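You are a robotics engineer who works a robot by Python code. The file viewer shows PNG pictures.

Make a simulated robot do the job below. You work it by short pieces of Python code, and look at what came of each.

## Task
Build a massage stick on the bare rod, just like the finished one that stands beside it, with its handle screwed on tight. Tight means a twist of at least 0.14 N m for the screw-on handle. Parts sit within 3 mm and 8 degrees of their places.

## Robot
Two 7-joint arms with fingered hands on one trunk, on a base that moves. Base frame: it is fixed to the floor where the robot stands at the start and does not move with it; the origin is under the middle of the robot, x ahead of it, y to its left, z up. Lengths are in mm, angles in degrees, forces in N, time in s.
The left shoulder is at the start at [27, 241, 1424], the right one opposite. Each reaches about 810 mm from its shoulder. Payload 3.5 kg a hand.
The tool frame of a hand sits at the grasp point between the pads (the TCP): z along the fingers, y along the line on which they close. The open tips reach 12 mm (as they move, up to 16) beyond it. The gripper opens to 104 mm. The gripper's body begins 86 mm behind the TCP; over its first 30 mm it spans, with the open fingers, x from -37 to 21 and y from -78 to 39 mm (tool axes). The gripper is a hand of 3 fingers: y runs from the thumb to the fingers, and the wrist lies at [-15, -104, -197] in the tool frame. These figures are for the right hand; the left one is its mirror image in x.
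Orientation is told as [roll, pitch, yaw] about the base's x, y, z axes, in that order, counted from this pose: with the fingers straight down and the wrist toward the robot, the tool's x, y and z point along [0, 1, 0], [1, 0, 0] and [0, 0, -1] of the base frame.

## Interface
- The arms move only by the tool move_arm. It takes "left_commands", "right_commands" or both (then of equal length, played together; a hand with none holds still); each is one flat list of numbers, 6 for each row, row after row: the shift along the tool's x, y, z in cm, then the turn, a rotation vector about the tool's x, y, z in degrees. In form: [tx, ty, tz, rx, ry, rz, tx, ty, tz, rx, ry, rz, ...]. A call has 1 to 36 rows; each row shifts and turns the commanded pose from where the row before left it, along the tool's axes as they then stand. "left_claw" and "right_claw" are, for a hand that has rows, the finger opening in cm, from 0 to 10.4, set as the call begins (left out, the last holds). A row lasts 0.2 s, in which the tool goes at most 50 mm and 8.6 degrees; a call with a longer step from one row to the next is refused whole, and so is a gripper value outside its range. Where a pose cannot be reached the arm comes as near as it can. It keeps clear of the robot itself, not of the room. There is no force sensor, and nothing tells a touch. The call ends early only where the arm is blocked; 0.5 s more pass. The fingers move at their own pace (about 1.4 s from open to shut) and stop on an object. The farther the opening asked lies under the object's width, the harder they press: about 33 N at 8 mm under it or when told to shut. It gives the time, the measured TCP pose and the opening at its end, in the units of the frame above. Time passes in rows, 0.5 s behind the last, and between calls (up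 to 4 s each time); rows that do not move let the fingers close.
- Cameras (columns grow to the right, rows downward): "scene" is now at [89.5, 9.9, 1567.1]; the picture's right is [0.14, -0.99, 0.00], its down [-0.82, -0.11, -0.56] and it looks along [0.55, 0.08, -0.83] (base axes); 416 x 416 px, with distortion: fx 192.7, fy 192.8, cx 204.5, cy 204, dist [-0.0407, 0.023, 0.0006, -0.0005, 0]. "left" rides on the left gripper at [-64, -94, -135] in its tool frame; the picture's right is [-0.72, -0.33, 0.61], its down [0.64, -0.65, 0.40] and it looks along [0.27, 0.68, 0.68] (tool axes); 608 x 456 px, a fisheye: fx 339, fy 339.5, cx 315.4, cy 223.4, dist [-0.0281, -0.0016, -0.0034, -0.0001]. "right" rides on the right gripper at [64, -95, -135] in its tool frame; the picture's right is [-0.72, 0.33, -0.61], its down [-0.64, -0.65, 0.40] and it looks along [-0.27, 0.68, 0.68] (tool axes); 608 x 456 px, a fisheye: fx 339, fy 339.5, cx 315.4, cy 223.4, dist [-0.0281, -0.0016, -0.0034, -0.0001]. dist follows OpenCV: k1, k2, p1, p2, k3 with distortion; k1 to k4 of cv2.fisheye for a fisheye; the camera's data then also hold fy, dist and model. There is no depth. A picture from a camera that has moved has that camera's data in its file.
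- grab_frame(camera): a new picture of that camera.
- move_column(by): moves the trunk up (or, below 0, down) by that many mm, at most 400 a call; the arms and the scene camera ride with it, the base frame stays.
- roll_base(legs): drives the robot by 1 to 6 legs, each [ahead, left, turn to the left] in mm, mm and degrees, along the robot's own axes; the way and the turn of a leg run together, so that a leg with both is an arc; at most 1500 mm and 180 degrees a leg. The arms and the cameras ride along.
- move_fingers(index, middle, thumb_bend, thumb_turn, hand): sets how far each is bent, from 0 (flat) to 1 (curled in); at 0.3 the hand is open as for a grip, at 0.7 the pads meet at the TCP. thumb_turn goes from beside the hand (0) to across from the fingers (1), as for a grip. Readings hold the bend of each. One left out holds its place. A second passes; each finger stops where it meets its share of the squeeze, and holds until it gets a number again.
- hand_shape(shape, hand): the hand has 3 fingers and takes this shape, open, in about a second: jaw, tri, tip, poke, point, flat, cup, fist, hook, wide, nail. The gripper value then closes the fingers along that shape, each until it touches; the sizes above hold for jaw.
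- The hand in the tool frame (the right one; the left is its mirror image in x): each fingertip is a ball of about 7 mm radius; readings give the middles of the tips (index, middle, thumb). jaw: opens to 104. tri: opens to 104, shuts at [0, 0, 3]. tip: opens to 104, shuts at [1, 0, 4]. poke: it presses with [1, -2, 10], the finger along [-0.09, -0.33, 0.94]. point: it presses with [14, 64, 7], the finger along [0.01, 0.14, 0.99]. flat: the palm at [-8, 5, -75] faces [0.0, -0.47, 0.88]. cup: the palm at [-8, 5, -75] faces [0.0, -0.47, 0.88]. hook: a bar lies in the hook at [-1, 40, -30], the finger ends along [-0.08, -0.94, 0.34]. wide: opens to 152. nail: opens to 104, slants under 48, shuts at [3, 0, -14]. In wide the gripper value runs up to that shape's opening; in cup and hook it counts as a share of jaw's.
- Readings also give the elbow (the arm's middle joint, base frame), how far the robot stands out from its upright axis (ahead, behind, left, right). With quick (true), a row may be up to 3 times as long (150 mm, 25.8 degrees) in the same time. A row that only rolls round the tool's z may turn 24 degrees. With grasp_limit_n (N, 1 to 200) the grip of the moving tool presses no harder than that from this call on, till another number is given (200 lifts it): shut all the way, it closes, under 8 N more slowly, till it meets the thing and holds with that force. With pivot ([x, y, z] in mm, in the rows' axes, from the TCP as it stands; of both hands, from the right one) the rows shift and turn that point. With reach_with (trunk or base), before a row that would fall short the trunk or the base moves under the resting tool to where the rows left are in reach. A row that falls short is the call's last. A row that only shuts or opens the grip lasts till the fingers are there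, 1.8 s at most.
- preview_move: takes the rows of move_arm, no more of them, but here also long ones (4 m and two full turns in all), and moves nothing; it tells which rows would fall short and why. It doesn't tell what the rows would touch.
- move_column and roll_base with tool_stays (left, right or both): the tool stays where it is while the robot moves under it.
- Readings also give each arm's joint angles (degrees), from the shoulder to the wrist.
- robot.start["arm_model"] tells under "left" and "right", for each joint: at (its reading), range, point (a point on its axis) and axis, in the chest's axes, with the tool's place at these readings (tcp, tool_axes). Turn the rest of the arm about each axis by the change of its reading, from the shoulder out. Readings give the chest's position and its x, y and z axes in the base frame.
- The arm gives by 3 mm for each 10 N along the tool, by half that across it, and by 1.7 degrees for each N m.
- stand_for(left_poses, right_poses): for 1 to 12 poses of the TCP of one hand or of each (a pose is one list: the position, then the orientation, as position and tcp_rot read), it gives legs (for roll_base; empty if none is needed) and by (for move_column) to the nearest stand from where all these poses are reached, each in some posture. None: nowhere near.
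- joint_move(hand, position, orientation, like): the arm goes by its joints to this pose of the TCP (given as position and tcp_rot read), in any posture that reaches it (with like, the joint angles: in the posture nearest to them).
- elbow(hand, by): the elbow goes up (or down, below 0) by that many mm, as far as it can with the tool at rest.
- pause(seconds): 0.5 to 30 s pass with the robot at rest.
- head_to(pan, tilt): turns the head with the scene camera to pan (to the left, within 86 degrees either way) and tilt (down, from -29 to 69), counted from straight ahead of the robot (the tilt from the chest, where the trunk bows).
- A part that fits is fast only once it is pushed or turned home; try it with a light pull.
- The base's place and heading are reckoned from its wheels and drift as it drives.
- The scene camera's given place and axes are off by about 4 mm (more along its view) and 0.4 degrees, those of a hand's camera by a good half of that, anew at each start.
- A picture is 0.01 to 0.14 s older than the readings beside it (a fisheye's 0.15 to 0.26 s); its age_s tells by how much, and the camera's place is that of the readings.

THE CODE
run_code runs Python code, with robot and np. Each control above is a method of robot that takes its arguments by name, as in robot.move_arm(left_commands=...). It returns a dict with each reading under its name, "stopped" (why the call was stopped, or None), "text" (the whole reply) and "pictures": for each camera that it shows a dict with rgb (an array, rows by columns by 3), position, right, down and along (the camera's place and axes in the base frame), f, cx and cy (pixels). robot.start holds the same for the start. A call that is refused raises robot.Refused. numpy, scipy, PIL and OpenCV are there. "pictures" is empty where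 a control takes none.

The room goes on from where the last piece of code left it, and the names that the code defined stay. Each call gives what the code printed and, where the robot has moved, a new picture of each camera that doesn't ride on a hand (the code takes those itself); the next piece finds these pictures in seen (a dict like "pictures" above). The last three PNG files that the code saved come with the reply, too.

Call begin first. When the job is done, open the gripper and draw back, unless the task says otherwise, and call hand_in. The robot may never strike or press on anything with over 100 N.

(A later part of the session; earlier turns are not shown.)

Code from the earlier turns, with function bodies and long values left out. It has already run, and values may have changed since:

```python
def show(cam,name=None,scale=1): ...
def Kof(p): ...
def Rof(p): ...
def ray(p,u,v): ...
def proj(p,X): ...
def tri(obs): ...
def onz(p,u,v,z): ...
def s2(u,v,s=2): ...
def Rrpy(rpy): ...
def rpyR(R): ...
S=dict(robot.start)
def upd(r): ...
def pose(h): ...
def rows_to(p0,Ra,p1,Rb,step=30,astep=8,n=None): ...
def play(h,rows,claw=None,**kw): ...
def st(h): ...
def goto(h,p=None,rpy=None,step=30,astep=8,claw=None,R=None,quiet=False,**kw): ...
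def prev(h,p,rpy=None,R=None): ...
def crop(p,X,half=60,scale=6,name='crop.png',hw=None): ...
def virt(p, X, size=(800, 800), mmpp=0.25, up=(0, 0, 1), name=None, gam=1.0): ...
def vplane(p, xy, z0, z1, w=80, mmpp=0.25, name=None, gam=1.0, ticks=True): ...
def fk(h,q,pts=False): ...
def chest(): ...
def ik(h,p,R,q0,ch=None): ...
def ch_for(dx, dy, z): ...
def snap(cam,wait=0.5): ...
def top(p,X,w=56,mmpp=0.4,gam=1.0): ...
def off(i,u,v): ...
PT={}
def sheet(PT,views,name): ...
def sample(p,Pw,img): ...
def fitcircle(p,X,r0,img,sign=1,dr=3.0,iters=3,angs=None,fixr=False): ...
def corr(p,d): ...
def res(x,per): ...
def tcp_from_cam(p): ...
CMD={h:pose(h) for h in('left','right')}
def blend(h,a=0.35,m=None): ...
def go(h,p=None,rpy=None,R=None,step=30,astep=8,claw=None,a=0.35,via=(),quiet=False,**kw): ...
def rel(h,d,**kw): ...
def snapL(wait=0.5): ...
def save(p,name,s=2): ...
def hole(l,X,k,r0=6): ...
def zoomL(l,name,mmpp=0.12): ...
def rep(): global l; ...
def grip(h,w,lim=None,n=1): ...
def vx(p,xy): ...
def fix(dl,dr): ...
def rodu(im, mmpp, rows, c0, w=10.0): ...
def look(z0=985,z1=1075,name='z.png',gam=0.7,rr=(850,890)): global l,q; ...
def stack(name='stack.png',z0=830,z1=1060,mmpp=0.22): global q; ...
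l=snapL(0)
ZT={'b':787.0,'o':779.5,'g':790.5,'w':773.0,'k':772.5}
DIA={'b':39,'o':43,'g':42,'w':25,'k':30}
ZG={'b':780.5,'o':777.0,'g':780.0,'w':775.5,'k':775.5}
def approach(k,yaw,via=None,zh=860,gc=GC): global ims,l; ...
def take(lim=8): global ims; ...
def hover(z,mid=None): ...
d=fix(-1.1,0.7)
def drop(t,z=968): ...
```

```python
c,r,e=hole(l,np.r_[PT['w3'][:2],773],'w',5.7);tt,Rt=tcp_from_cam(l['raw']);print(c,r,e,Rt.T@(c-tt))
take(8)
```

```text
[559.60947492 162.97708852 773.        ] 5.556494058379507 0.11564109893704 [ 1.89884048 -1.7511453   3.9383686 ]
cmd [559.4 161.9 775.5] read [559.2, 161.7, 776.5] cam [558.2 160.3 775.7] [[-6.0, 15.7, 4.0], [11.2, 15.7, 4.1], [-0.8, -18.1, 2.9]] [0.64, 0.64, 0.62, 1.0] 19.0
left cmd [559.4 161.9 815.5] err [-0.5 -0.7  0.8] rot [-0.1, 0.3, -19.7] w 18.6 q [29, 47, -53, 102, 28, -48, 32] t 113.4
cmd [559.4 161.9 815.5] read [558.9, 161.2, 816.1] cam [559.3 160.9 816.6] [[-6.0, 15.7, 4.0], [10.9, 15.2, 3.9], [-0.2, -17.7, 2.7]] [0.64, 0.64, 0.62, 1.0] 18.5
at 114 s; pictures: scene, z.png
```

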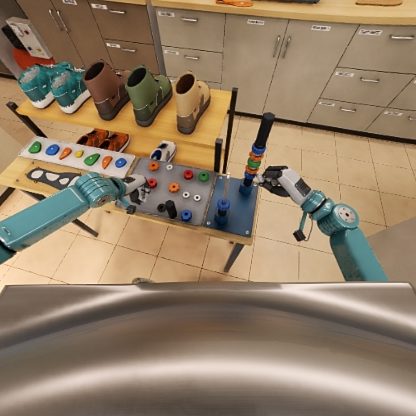

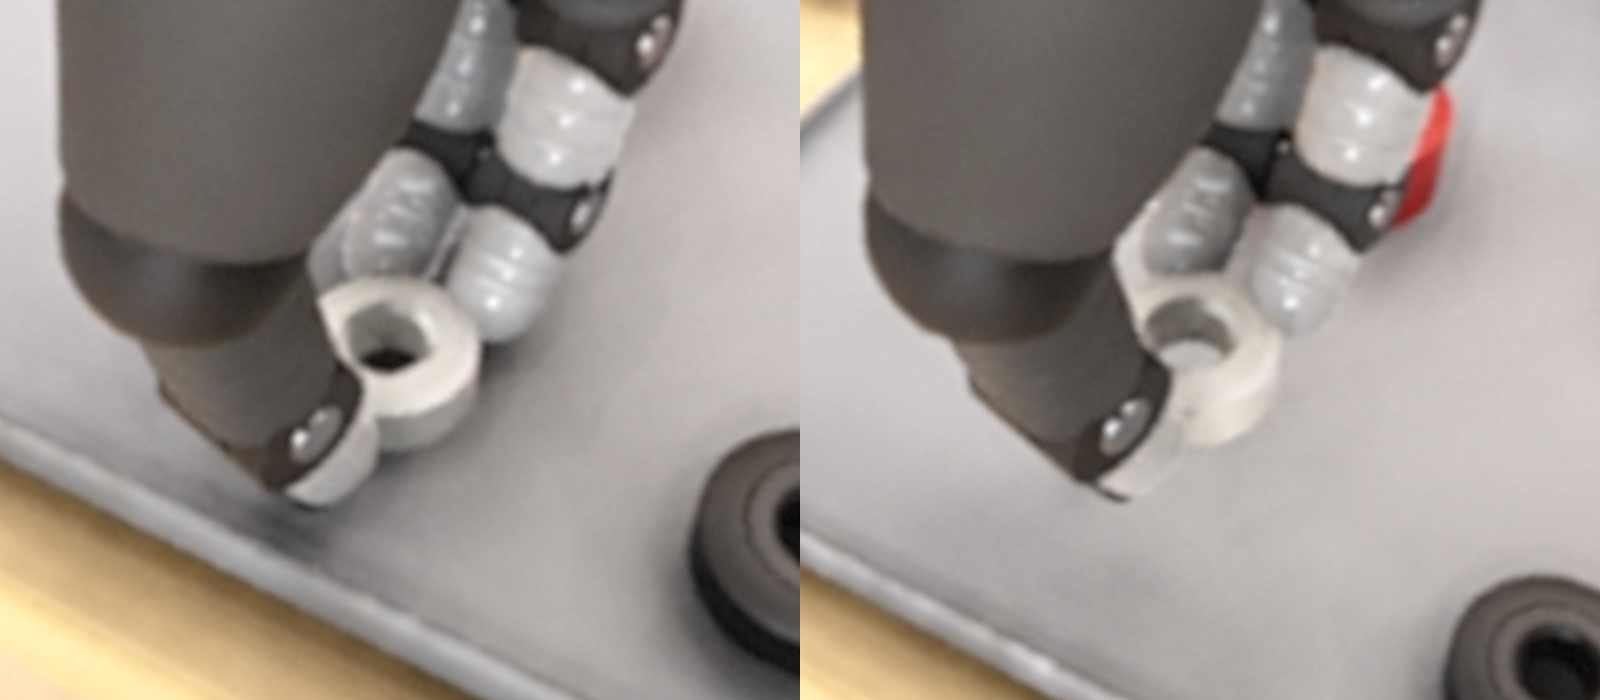

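```python
HOV=np.array([498.0,-118.3])
hover(1051);look(name='z1.png',gam=1.0)
```

```text
left cmd [ 498.  -118.3 1051. ] err [-0.5 -1.  -0.3] rot [-0.1, -0.1, -45.3] w 18.4 q [64, 12, -64, 115, 42, -90, 39] t 118.7
rod u 354.0 1093.0 w 18.4 read [497.5, -118.9, 1050.9]
at 119 s; pictures: scene, z1.png
```

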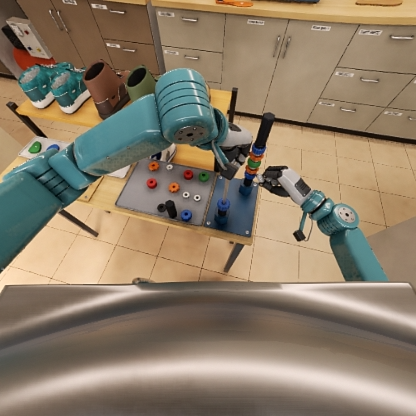

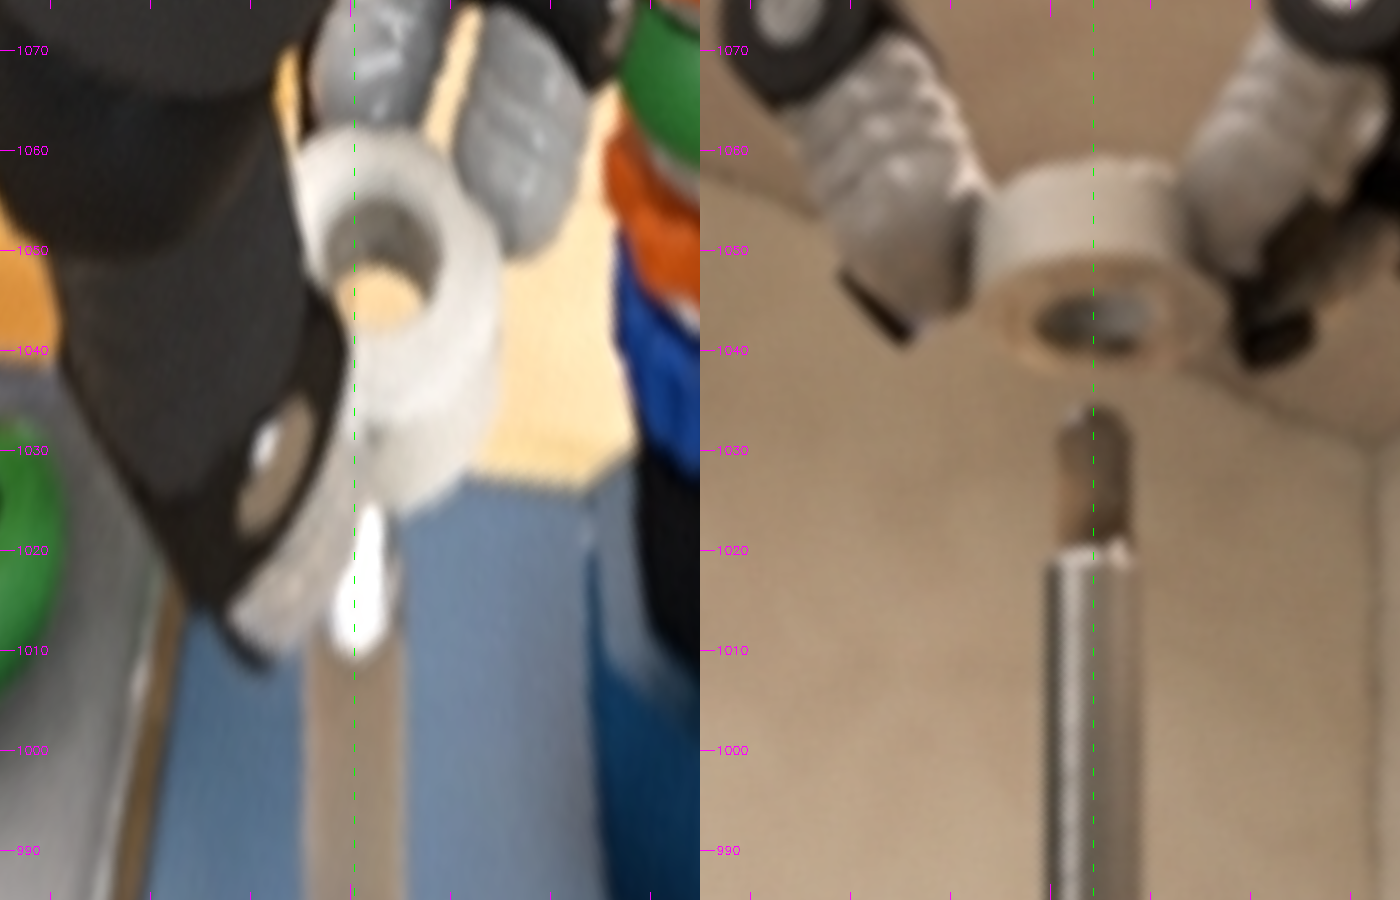

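```python
rel('left',fix(2.7,0.3)+[0,0,-6]);look(name='z1.png',gam=1.0)
```

```text
left cmd [ 499.1 -116.1 1044.9] err [ 0.2 -1.  -0.9] rot [-0.2, -0.1, -45.3] w 16.8 q [63, 13, -64, 115, 42, -89, 39] t 119.9
rod u 345.0 1093.0 w 16.0 read [499.6, -116.9, 1044.3]
at 120 s; pictures: scene, z1.png
```

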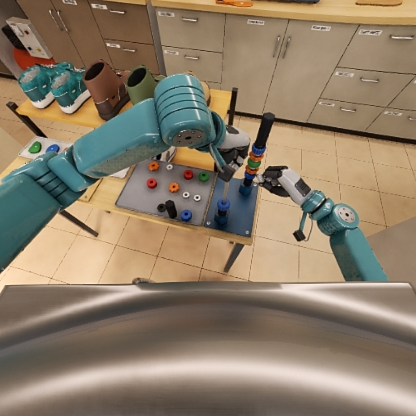

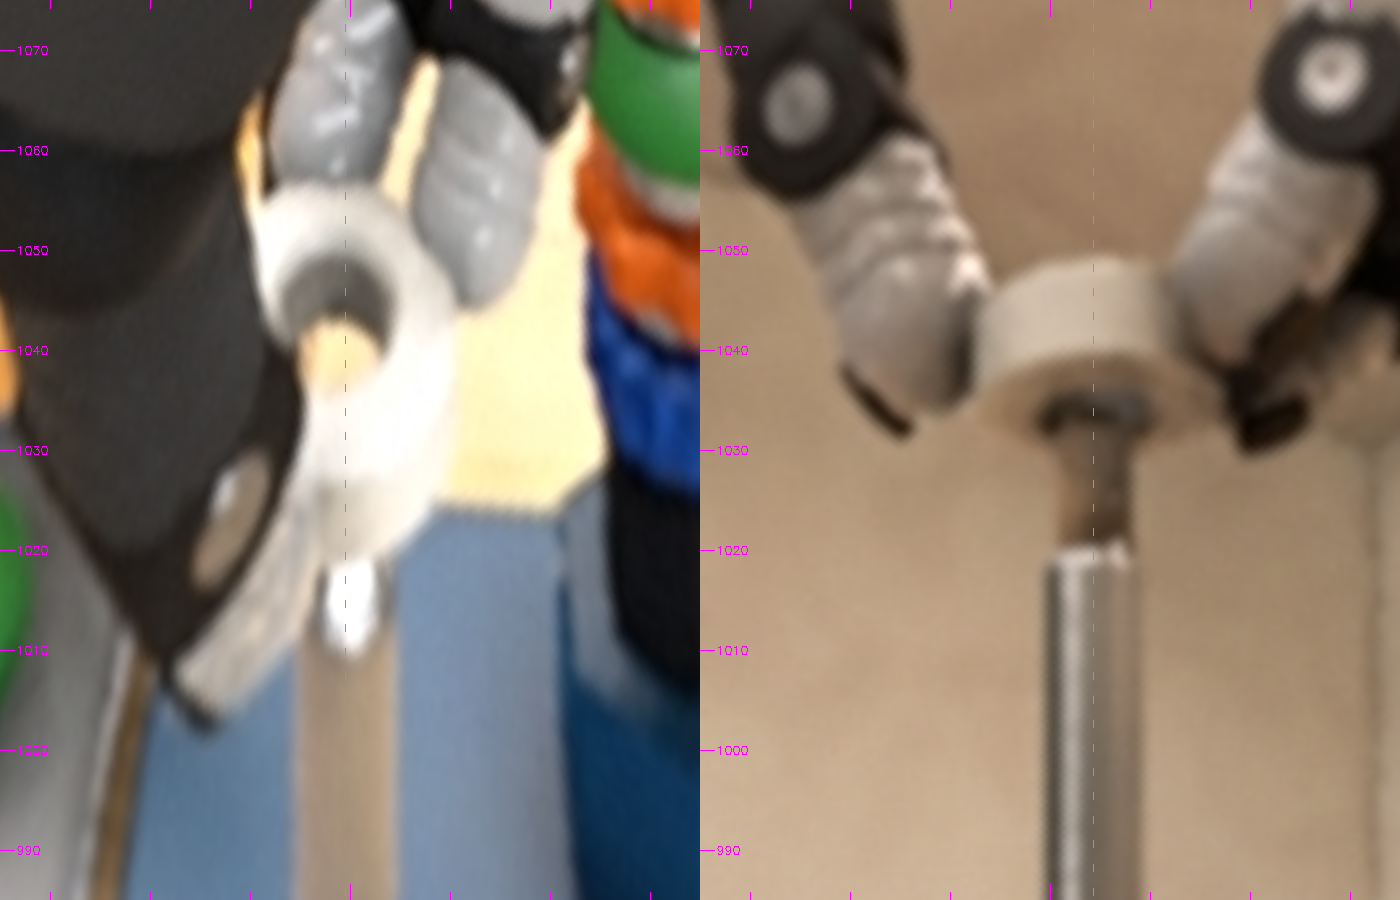

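```python
rel('left',fix(-0.6,0.1)+[0,0,-6],step=3,quiet=True)
rel('left',[0,0,-20],step=3);look(z0=960,z1=1050,name='z1.png',gam=1.0);print(S['left_fingertips'])
```

```text
left cmd [ 498.7 -116.7 1018.9] err [-0.1 -0.5  0.2] rot [-0.2, -0.1, -45.3] w 17.5 q [60, 14, -66, 115, 39, -86, 38] t 123.1
rod u 357.0 1093.0 w 17.5 read [498.6, -117.1, 1019.1]
[[-5.3, 15.2, 3.9], [11.5, 13.8, 4.2], [0.6, -18.1, 2.9]]
at 124 s; pictures: scene, z1.png
```

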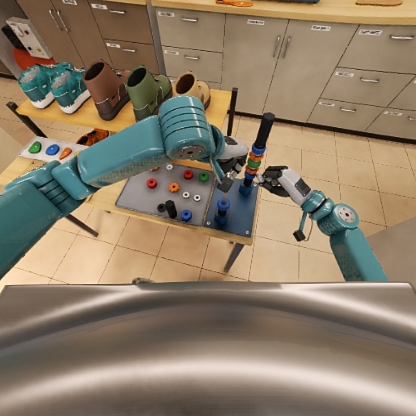

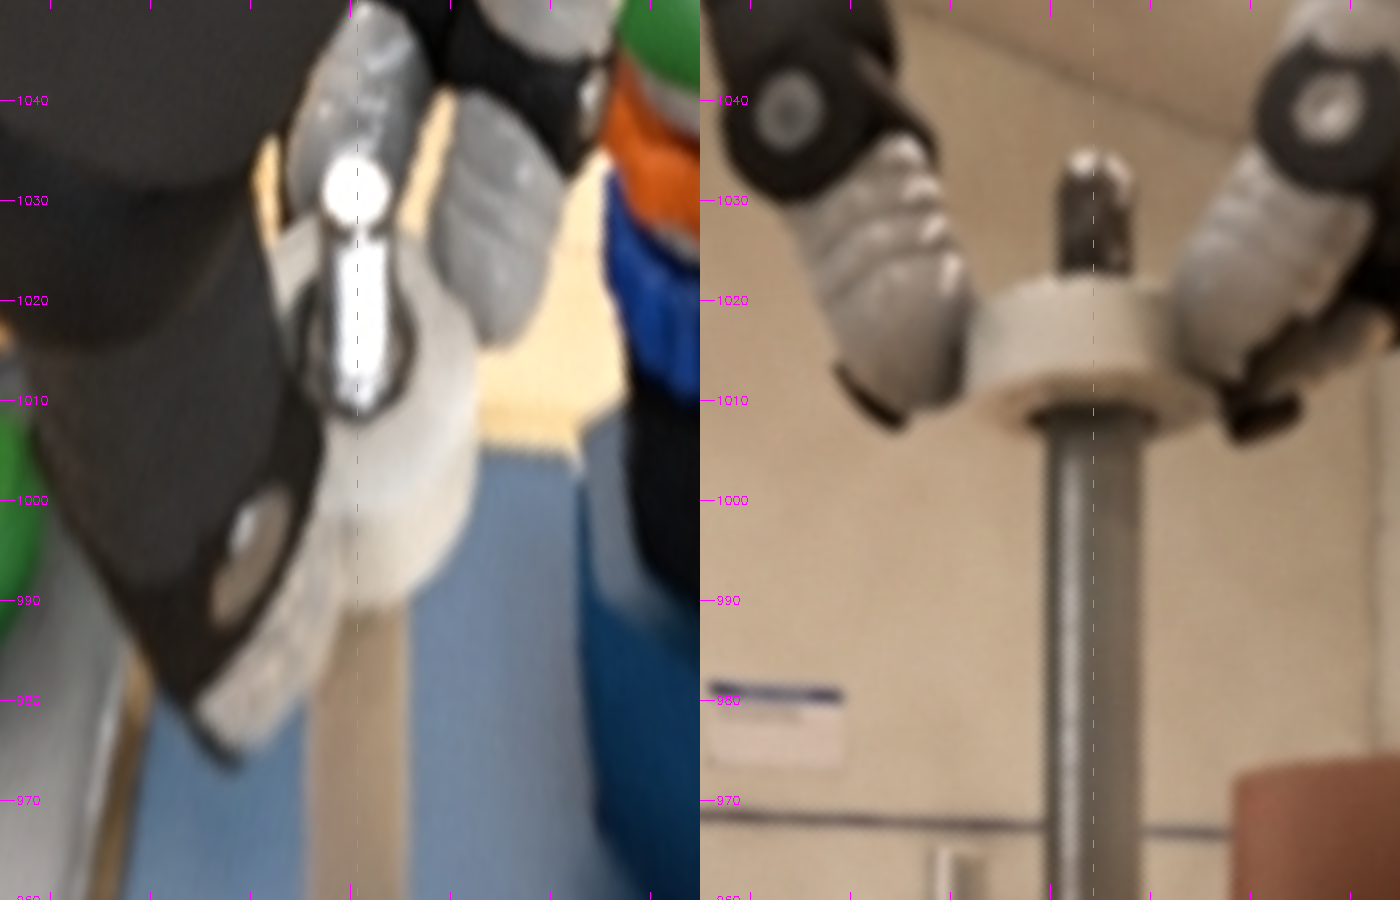

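```python
drop('w')
approach('or1',-25,via=[([590,30,1075],None)])
```

```text
left cmd [ 498.7 -116.7  968. ] err [-0.7 -0.9 -0.2] rot [-0.2, -0.1, -45.3] w 17.5 q [55, 15, -70, 112, 33, -79, 37] t 125.7
left cmd [ 498.7 -116.7 1075. ] err [-1.4 -0.3 -1.7] rot [-0.2, -0.1, -45.3] w 35.7 q [66, 11, -62, 116, 45, -92, 39] t 129.2
left cmd [628.8  59.6 860. ] err [-0.1  1.  -0.4] rot [0.0, -0.1, -25.2] w 55.9 q [44, 29, -57, 89, 32, -57, 26] t 132.9
left cmd [628.8  59.6 799.5] err [-0.8 -0.2 -0.4] rot [0.0, -0.1, -25.3] w 55.9 q [40, 25, -58, 79, 29, -48, 23] t 134.4
hole [628.2  62.9 779.5] 5.6 0.1 in tool [ 3.7 -0.7 20.5]
left cmd [628.2  61.2 777. ] err [ 1.5 -0.5 -0.1] rot [0.0, -0.1, -25.3] w 55.9 q [39, 24, -58, 74, 29, -44, 22] t 136.7
cmd [628.2  61.2 777. ] read [629.8, 60.4, 777.3] cam [628.4  61.  776.9] [[-6.1, 35.8, 4.2], [10.6, 35.8, 3.3], [0.2, -37.0, 1.8]] [0.48, 0.48, 0.49, 1.0] 55.9
at 137 s; pictures: scene, stack.png, z.png
```

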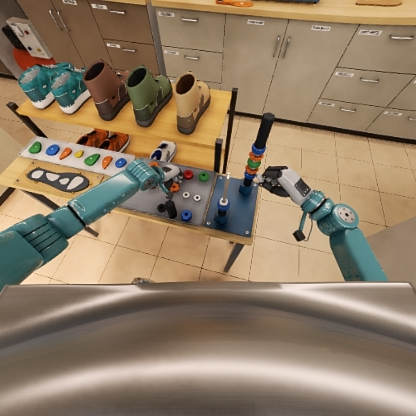

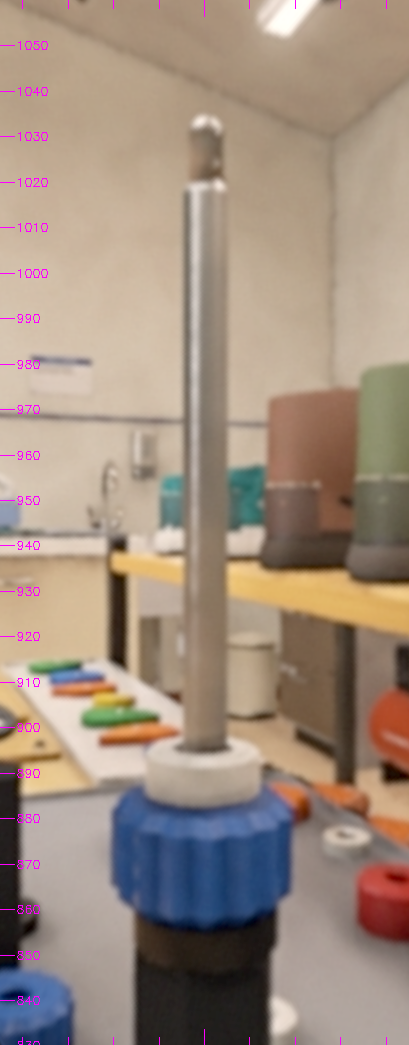

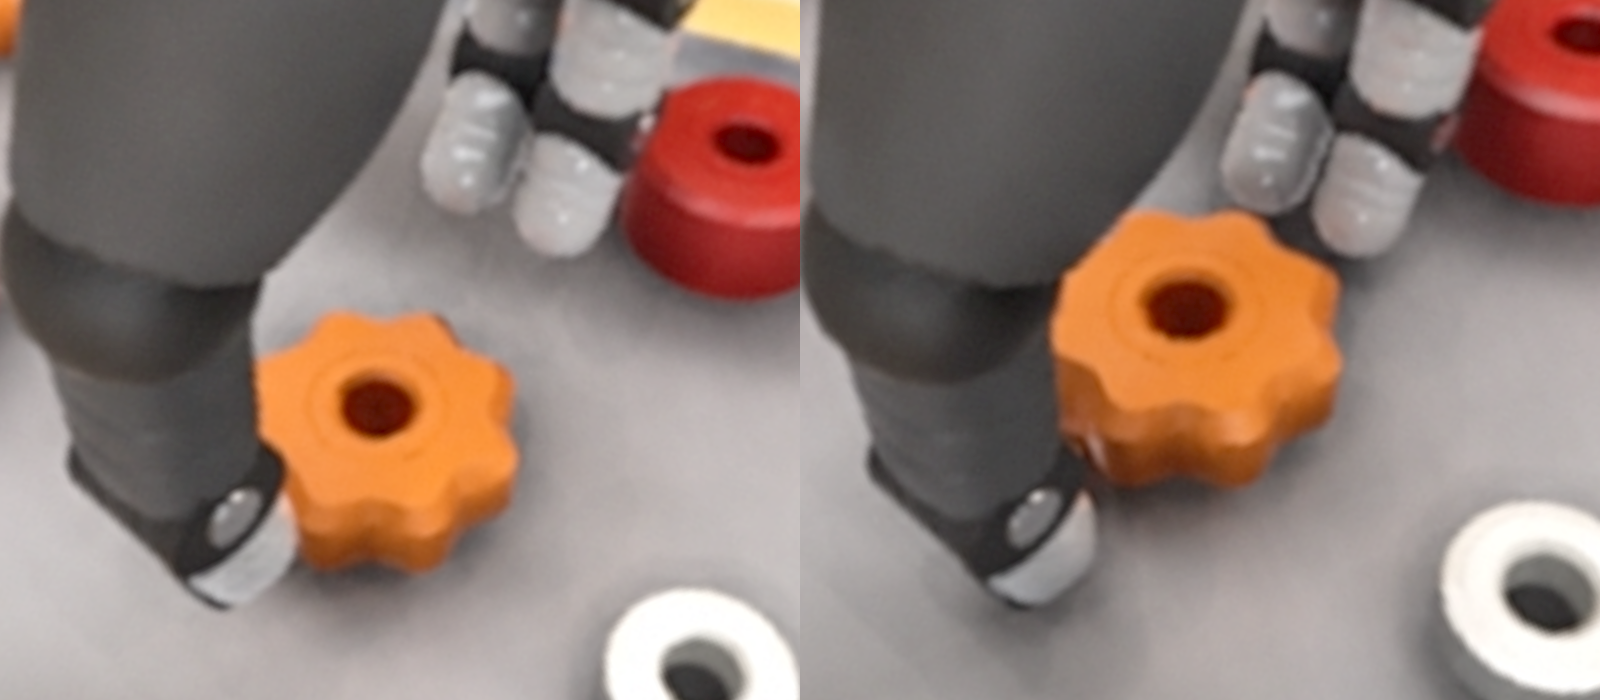

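```python
take(10)
assert S['left_width']>25
hover(1054,mid=[590,20,1075]);look(name='z1.png',gam=0.9)
```

```text
cmd [628.2  61.2 777. ] read [630.0, 60.4, 776.9] cam [628.7  61.1 776.5] [[-6.7, 24.0, 3.5], [10.7, 25.4, 3.6], [-0.1, -26.0, 2.4]] [0.57, 0.57, 0.56, 1.0] 35.1
left cmd [628.2  61.2 817. ] err [-0.4 -0.4  0.8] rot [-0.1, -0.2, -25.2] w 35.0 q [41, 27, -58, 83, 30, -51, 24] t 140.5
cmd [628.2  61.2 817. ] read [627.8, 60.5, 817.8] cam [626.6  61.5 816. ] [[-6.1, 24.0, 4.1], [11.7, 23.5, 3.8], [-0.1, -26.0, 2.4]] [0.57, 0.57, 0.56, 1.0] 35.4
left cmd [ 498.  -118.3 1054. ] err [-0.7 -0.6 -2.7] rot [0.3, -0.1, -45.1] w 35.7 q [63, 11, -63, 116, 41, -91, 38] t 145.5
rod u 352.0 1093.0 w 35.7 read [497.3, -118.8, 1051.4]
at 146 s; pictures: scene, z.png, z1.png
```

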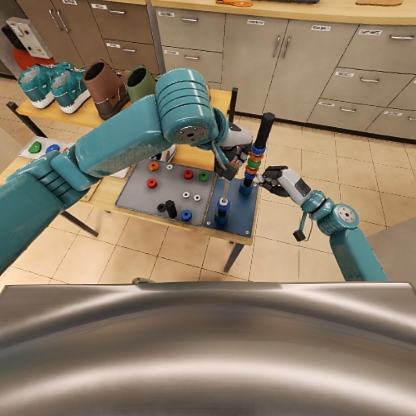

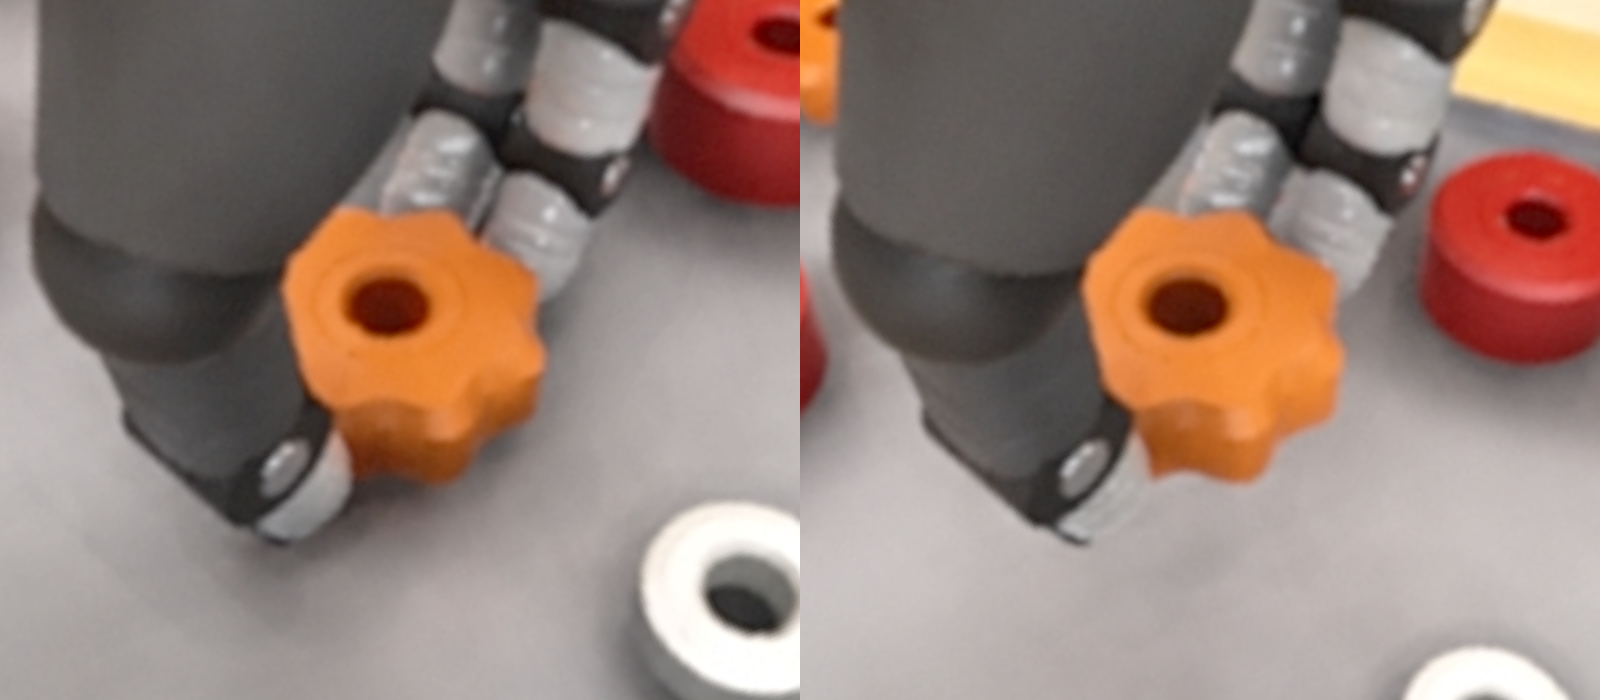

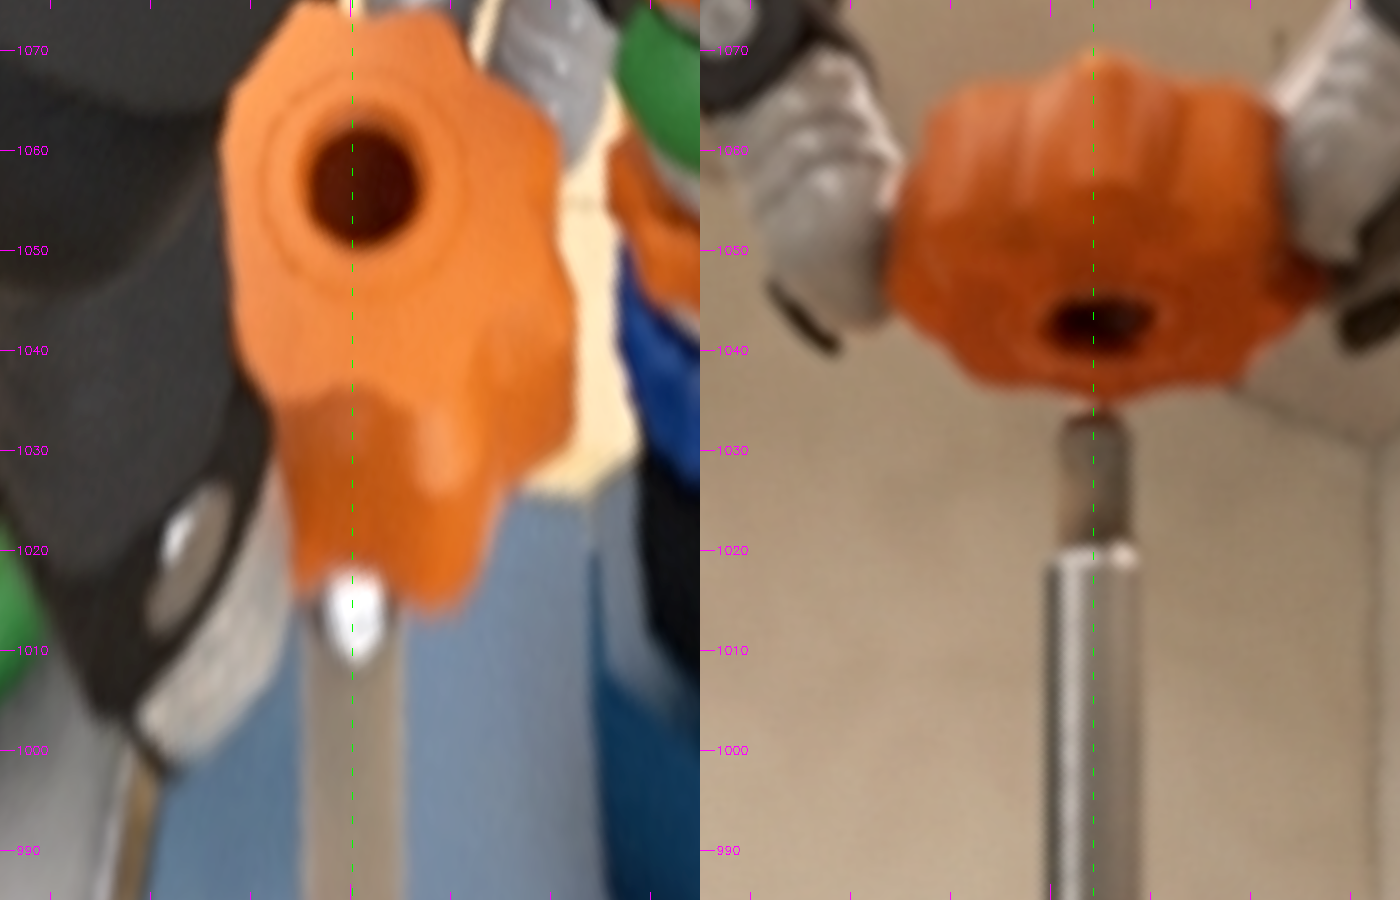

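```python
rel('left',fix(0.8,0.7)+[0,0,-7]);look(name='z1.png',gam=0.9)
```

```text
left cmd [ 497.5 -117.6 1046.1] err [-0.3 -0.5 -1.5] rot [0.3, -0.1, -45.1] w 35.7 q [62, 12, -64, 116, 41, -90, 38] t 146.7
rod u 354.0 1093.0 w 35.7 read [497.3, -118.0, 1045.0]
at 147 s; pictures: scene, z1.png
```

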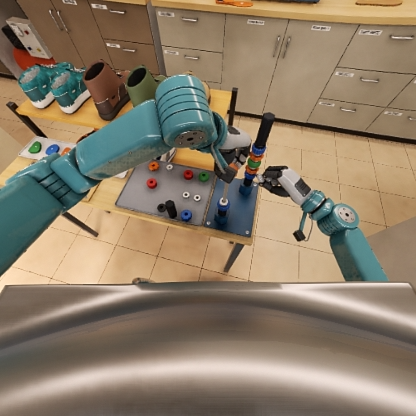

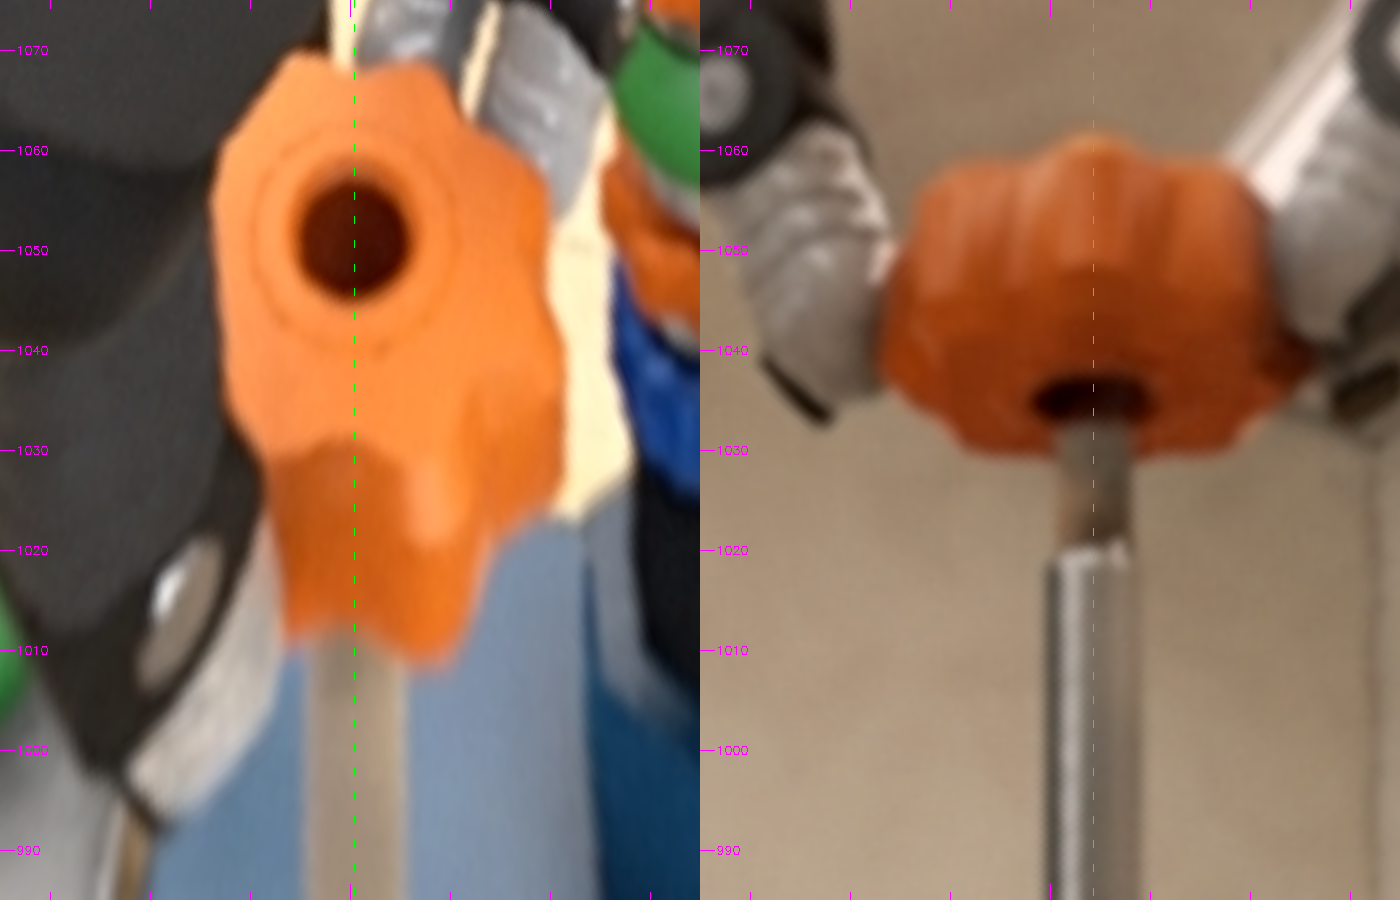

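```python
rel('left',[0,0,-28],step=3);look(z0=960,z1=1050,name='z1.png',gam=1.0)
for k in('w2','w1','green','w4','or2','b1','k1'):
    X=np.r_[PT[k][:2],ZT[k[0]]];u=proj(l,X)[0];print(k,u.round())
```

```text
left cmd [ 497.5 -117.6 1018.1] err [-1.1 -0.7 -1.5] rot [0.3, -0.2, -45.1] w 35.3 q [60, 13, -67, 115, 38, -86, 38] t 149.4
rod u 335.0 1093.0 w 35.3 read [496.3, -118.3, 1016.6]
w2 [353. 423.]
w1 [372. 396.]
green [312. 357.]
w4 [266. 432.]
or2 [250. 466.]
b1 [412. 444.]
k1 [367. 497.]
at 150 s; pictures: scene, z1.png
```

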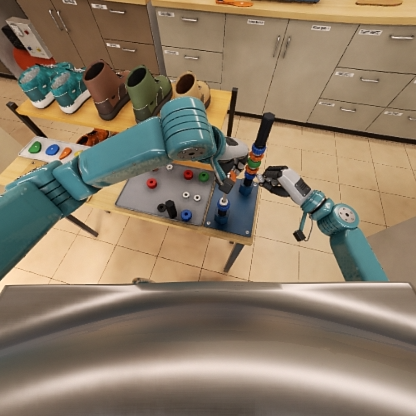

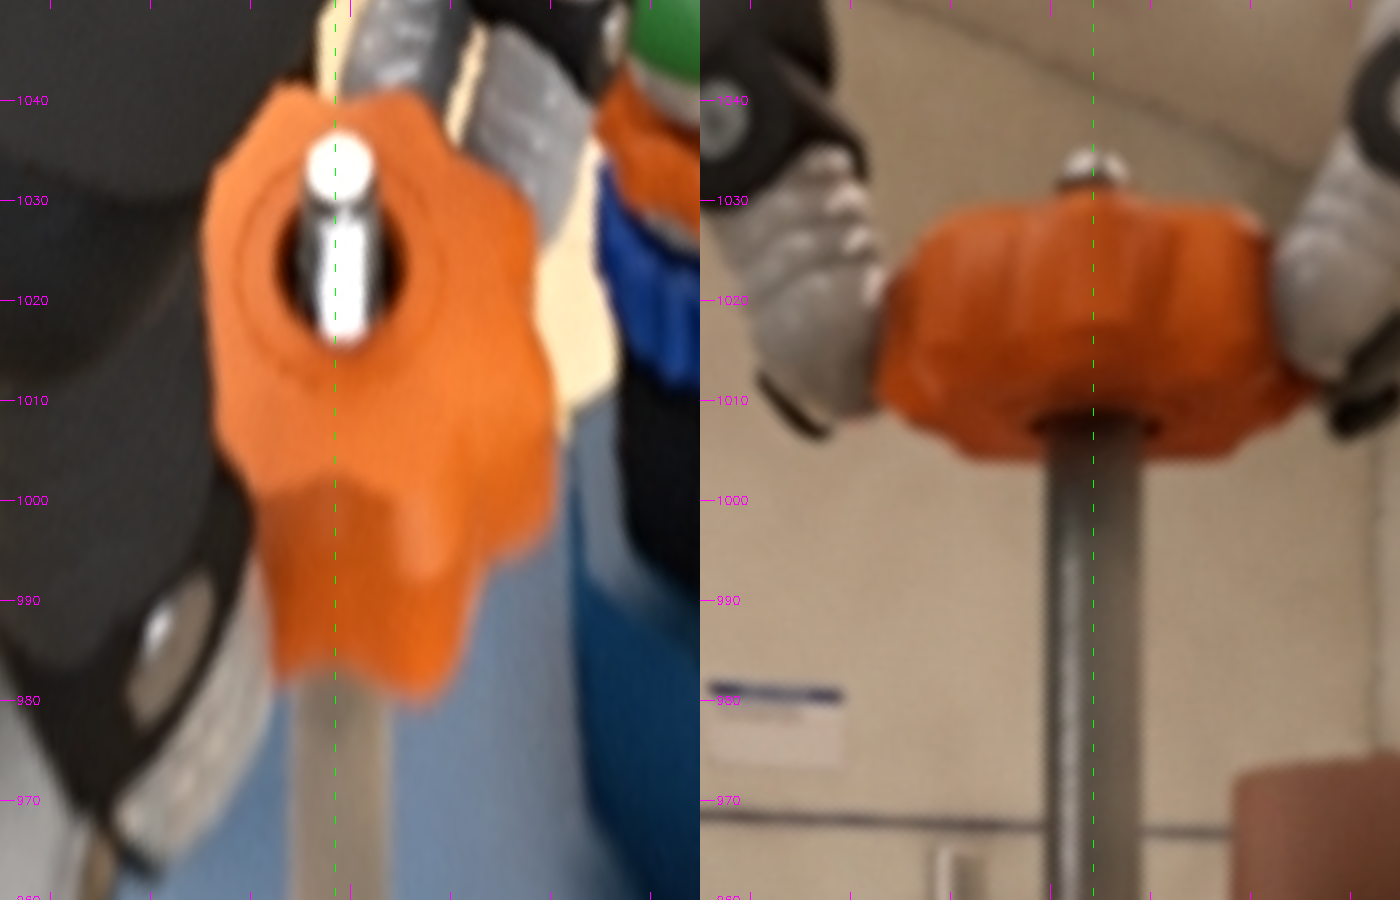

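```python
drop('o')
for k in PT: PT[k][:2]+=[-1.3,1.3]
approach('w2',-30,via=[([595,14,1075],None)],zh=880)
```

```text
left cmd [ 497.5 -117.6  968. ] err [-0.5 -0.9 -1.3] rot [0.3, -0.2, -45.1] w 35.3 q [55, 15, -70, 112, 32, -80, 37] t 152.1
left cmd [ 497.5 -117.6 1075. ] err [-0.1 -0.3 -0.7] rot [0.3, -0.2, -45.1] w 53.7 q [65, 10, -61, 116, 44, -94, 39] t 155.5
left cmd [594.   12.7 880. ] err [-0.5 -0.  -1.8] rot [-0.1, 0.0, -30.0] w 40.1 q [44, 27, -59, 98, 30, -63, 29] t 159.2
left cmd [594.   12.7 793. ] err [-0.6  0.4  0.8] rot [-0.2, 0.1, -30.2] w 40.1 q [38, 23, -62, 83, 25, -49, 26] t 160.9
hole [595.6  14.5 773. ] 5.5 0.08 in tool [ 2.4  1.2 20. ]
left cmd [594.4  12.8 775.5] err [ 0.7 -0.3 -0.2] rot [-0.1, 0.0, -30.0] w 40.1 q [38, 22, -62, 80, 25, -46, 25] t 162.7
cmd [594.4  12.8 775.5] read [595.0, 12.5, 775.3] cam [595.3  12.4 775.4] [[-6.7, 27.1, 3.4], [11.5, 27.2, 4.2], [0.0, -28.1, 2.6]] [0.55, 0.55, 0.55, 1.0] 40.1
at 163 s; pictures: scene, stack.png, z.png
```

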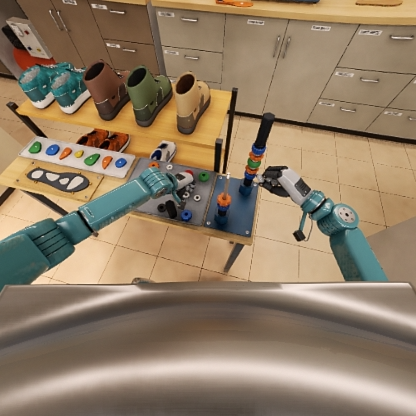

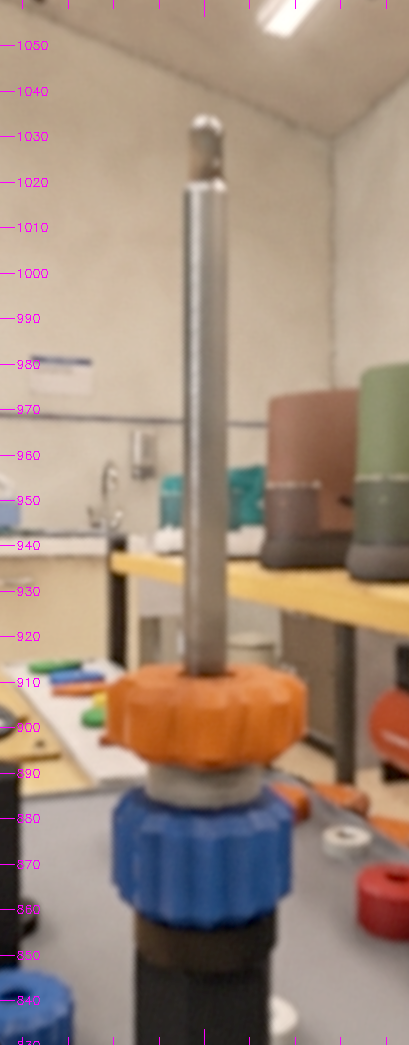

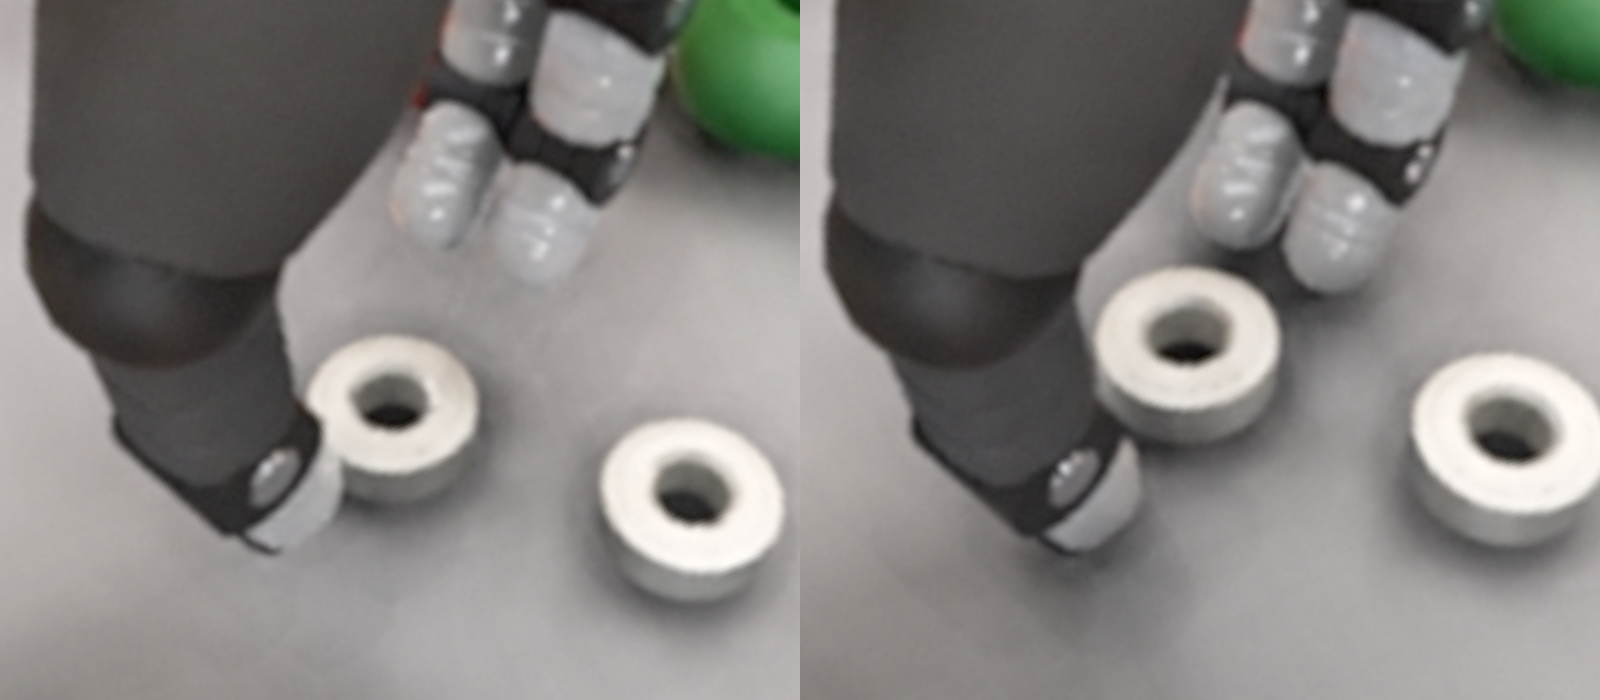

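```python
take(8)
assert 14<S['left_width']<24
HOV=np.array([498.6,-117.0])
hover(1051,mid=[590,10,1075]);look(name='z1.png',gam=1.0)
```

```text
cmd [594.4  12.8 775.5] read [594.9, 12.8, 777.3] cam [594.7  12.2 777.6] [[-5.3, 13.2, 4.6], [10.6, 13.7, 5.8], [0.2, -19.6, 4.2]] [0.64, 0.64, 0.63, 1.0] 13.7
left cmd [594.4  12.8 815.5] err [-0.4 -0.9 -0.5] rot [-0.2, 0.1, -30.0] w 16.9 q [40, 24, -61, 88, 26, -53, 27] t 165.9
cmd [594.4  12.8 815.5] read [594.0, 12.1, 814.7] cam [593.5  12.1 815.5] [[-5.3, 14.4, 4.2], [11.5, 13.6, 3.7], [0.1, -18.5, 3.1]] [0.64, 0.65, 0.62, 1.0] 16.9
left cmd [ 498.6 -117.  1051. ] err [ 0.2 -1.5 -1.2] rot [0.3, 0.2, -44.6] w 17.1 q [63, 12, -64, 115, 41, -91, 39] t 170.8
rod u 351.0 1093.0 w 17.0 read [498.8, -118.4, 1050.0]
at 171 s; pictures: scene, z.png, z1.png
```

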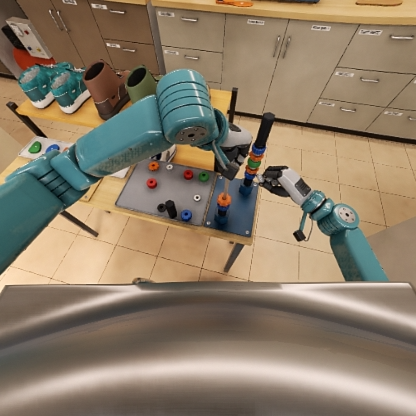

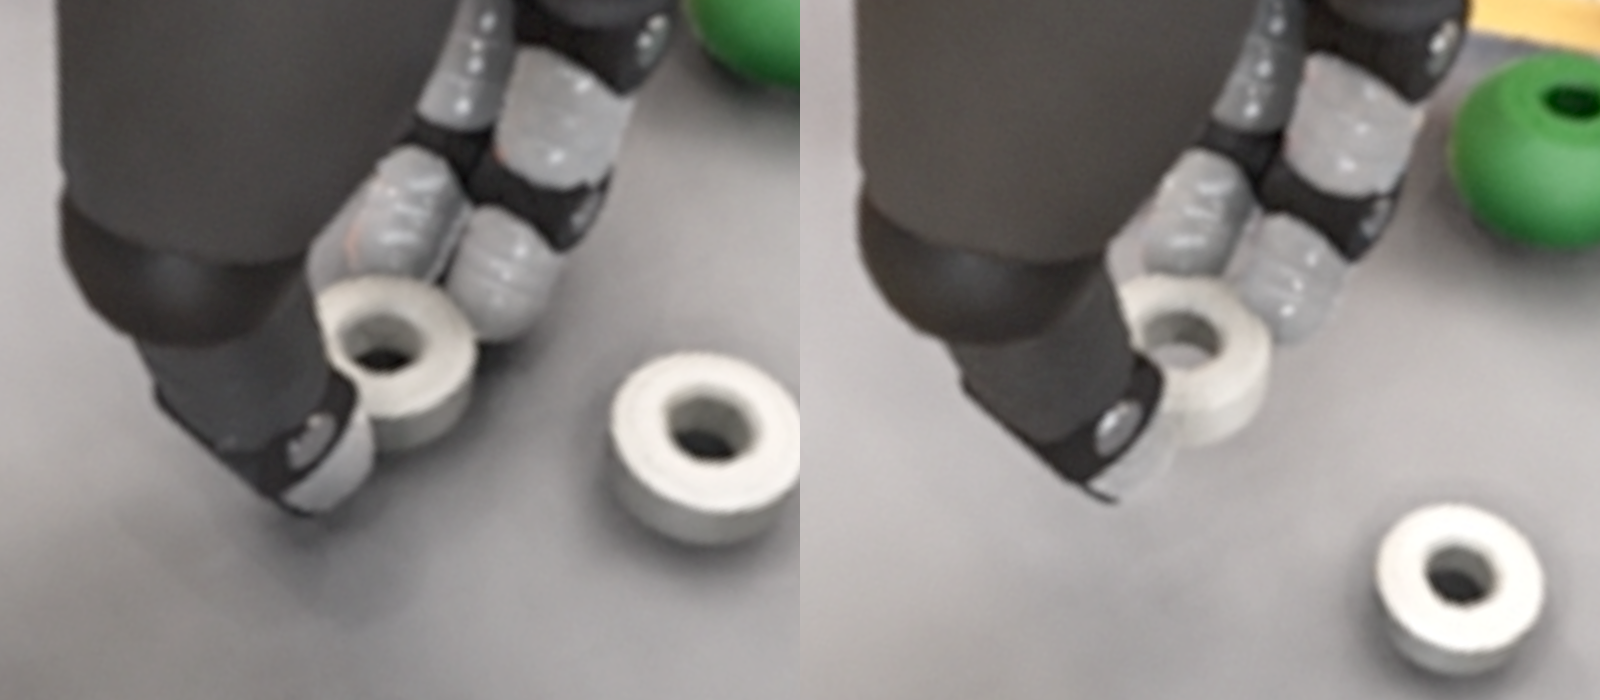

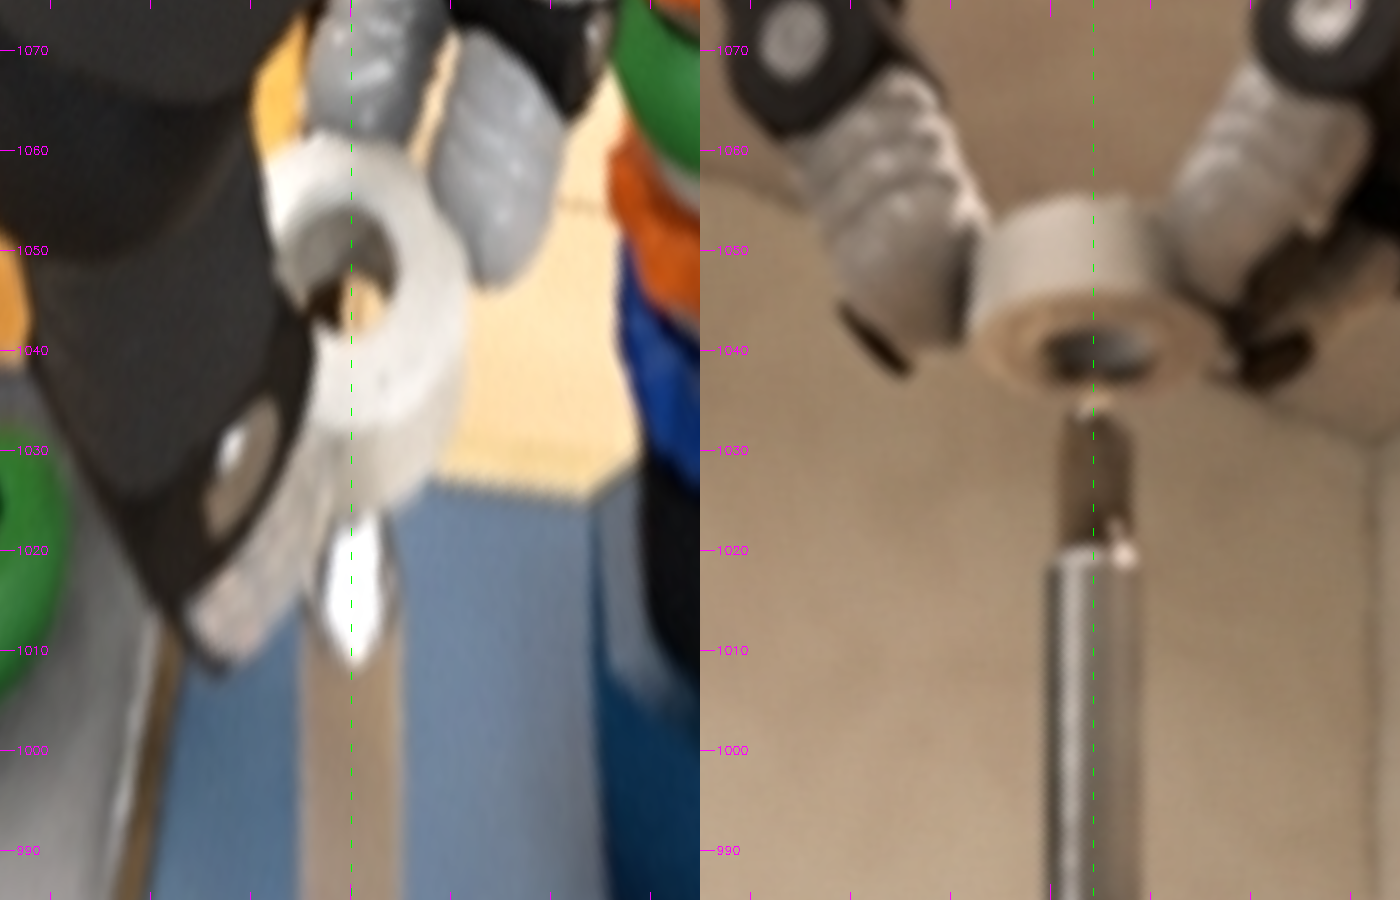

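```python
ZG['w']=776.3;ZG['k']=776.0
rel('left',fix(-1.1,0.2)+[0,0,-5]);look(name='z1.png',gam=1.0)
```

```text
left cmd [ 497.8 -118.5 1045.6] err [ 0.4 -1.  -0.4] rot [0.2, 0.2, -44.6] w 17.0 q [62, 12, -64, 115, 41, -90, 39] t 172.0
rod u 355.0 1093.0 w 17.0 read [498.0, -119.4, 1045.1]
at 172 s; pictures: scene, z1.png
```

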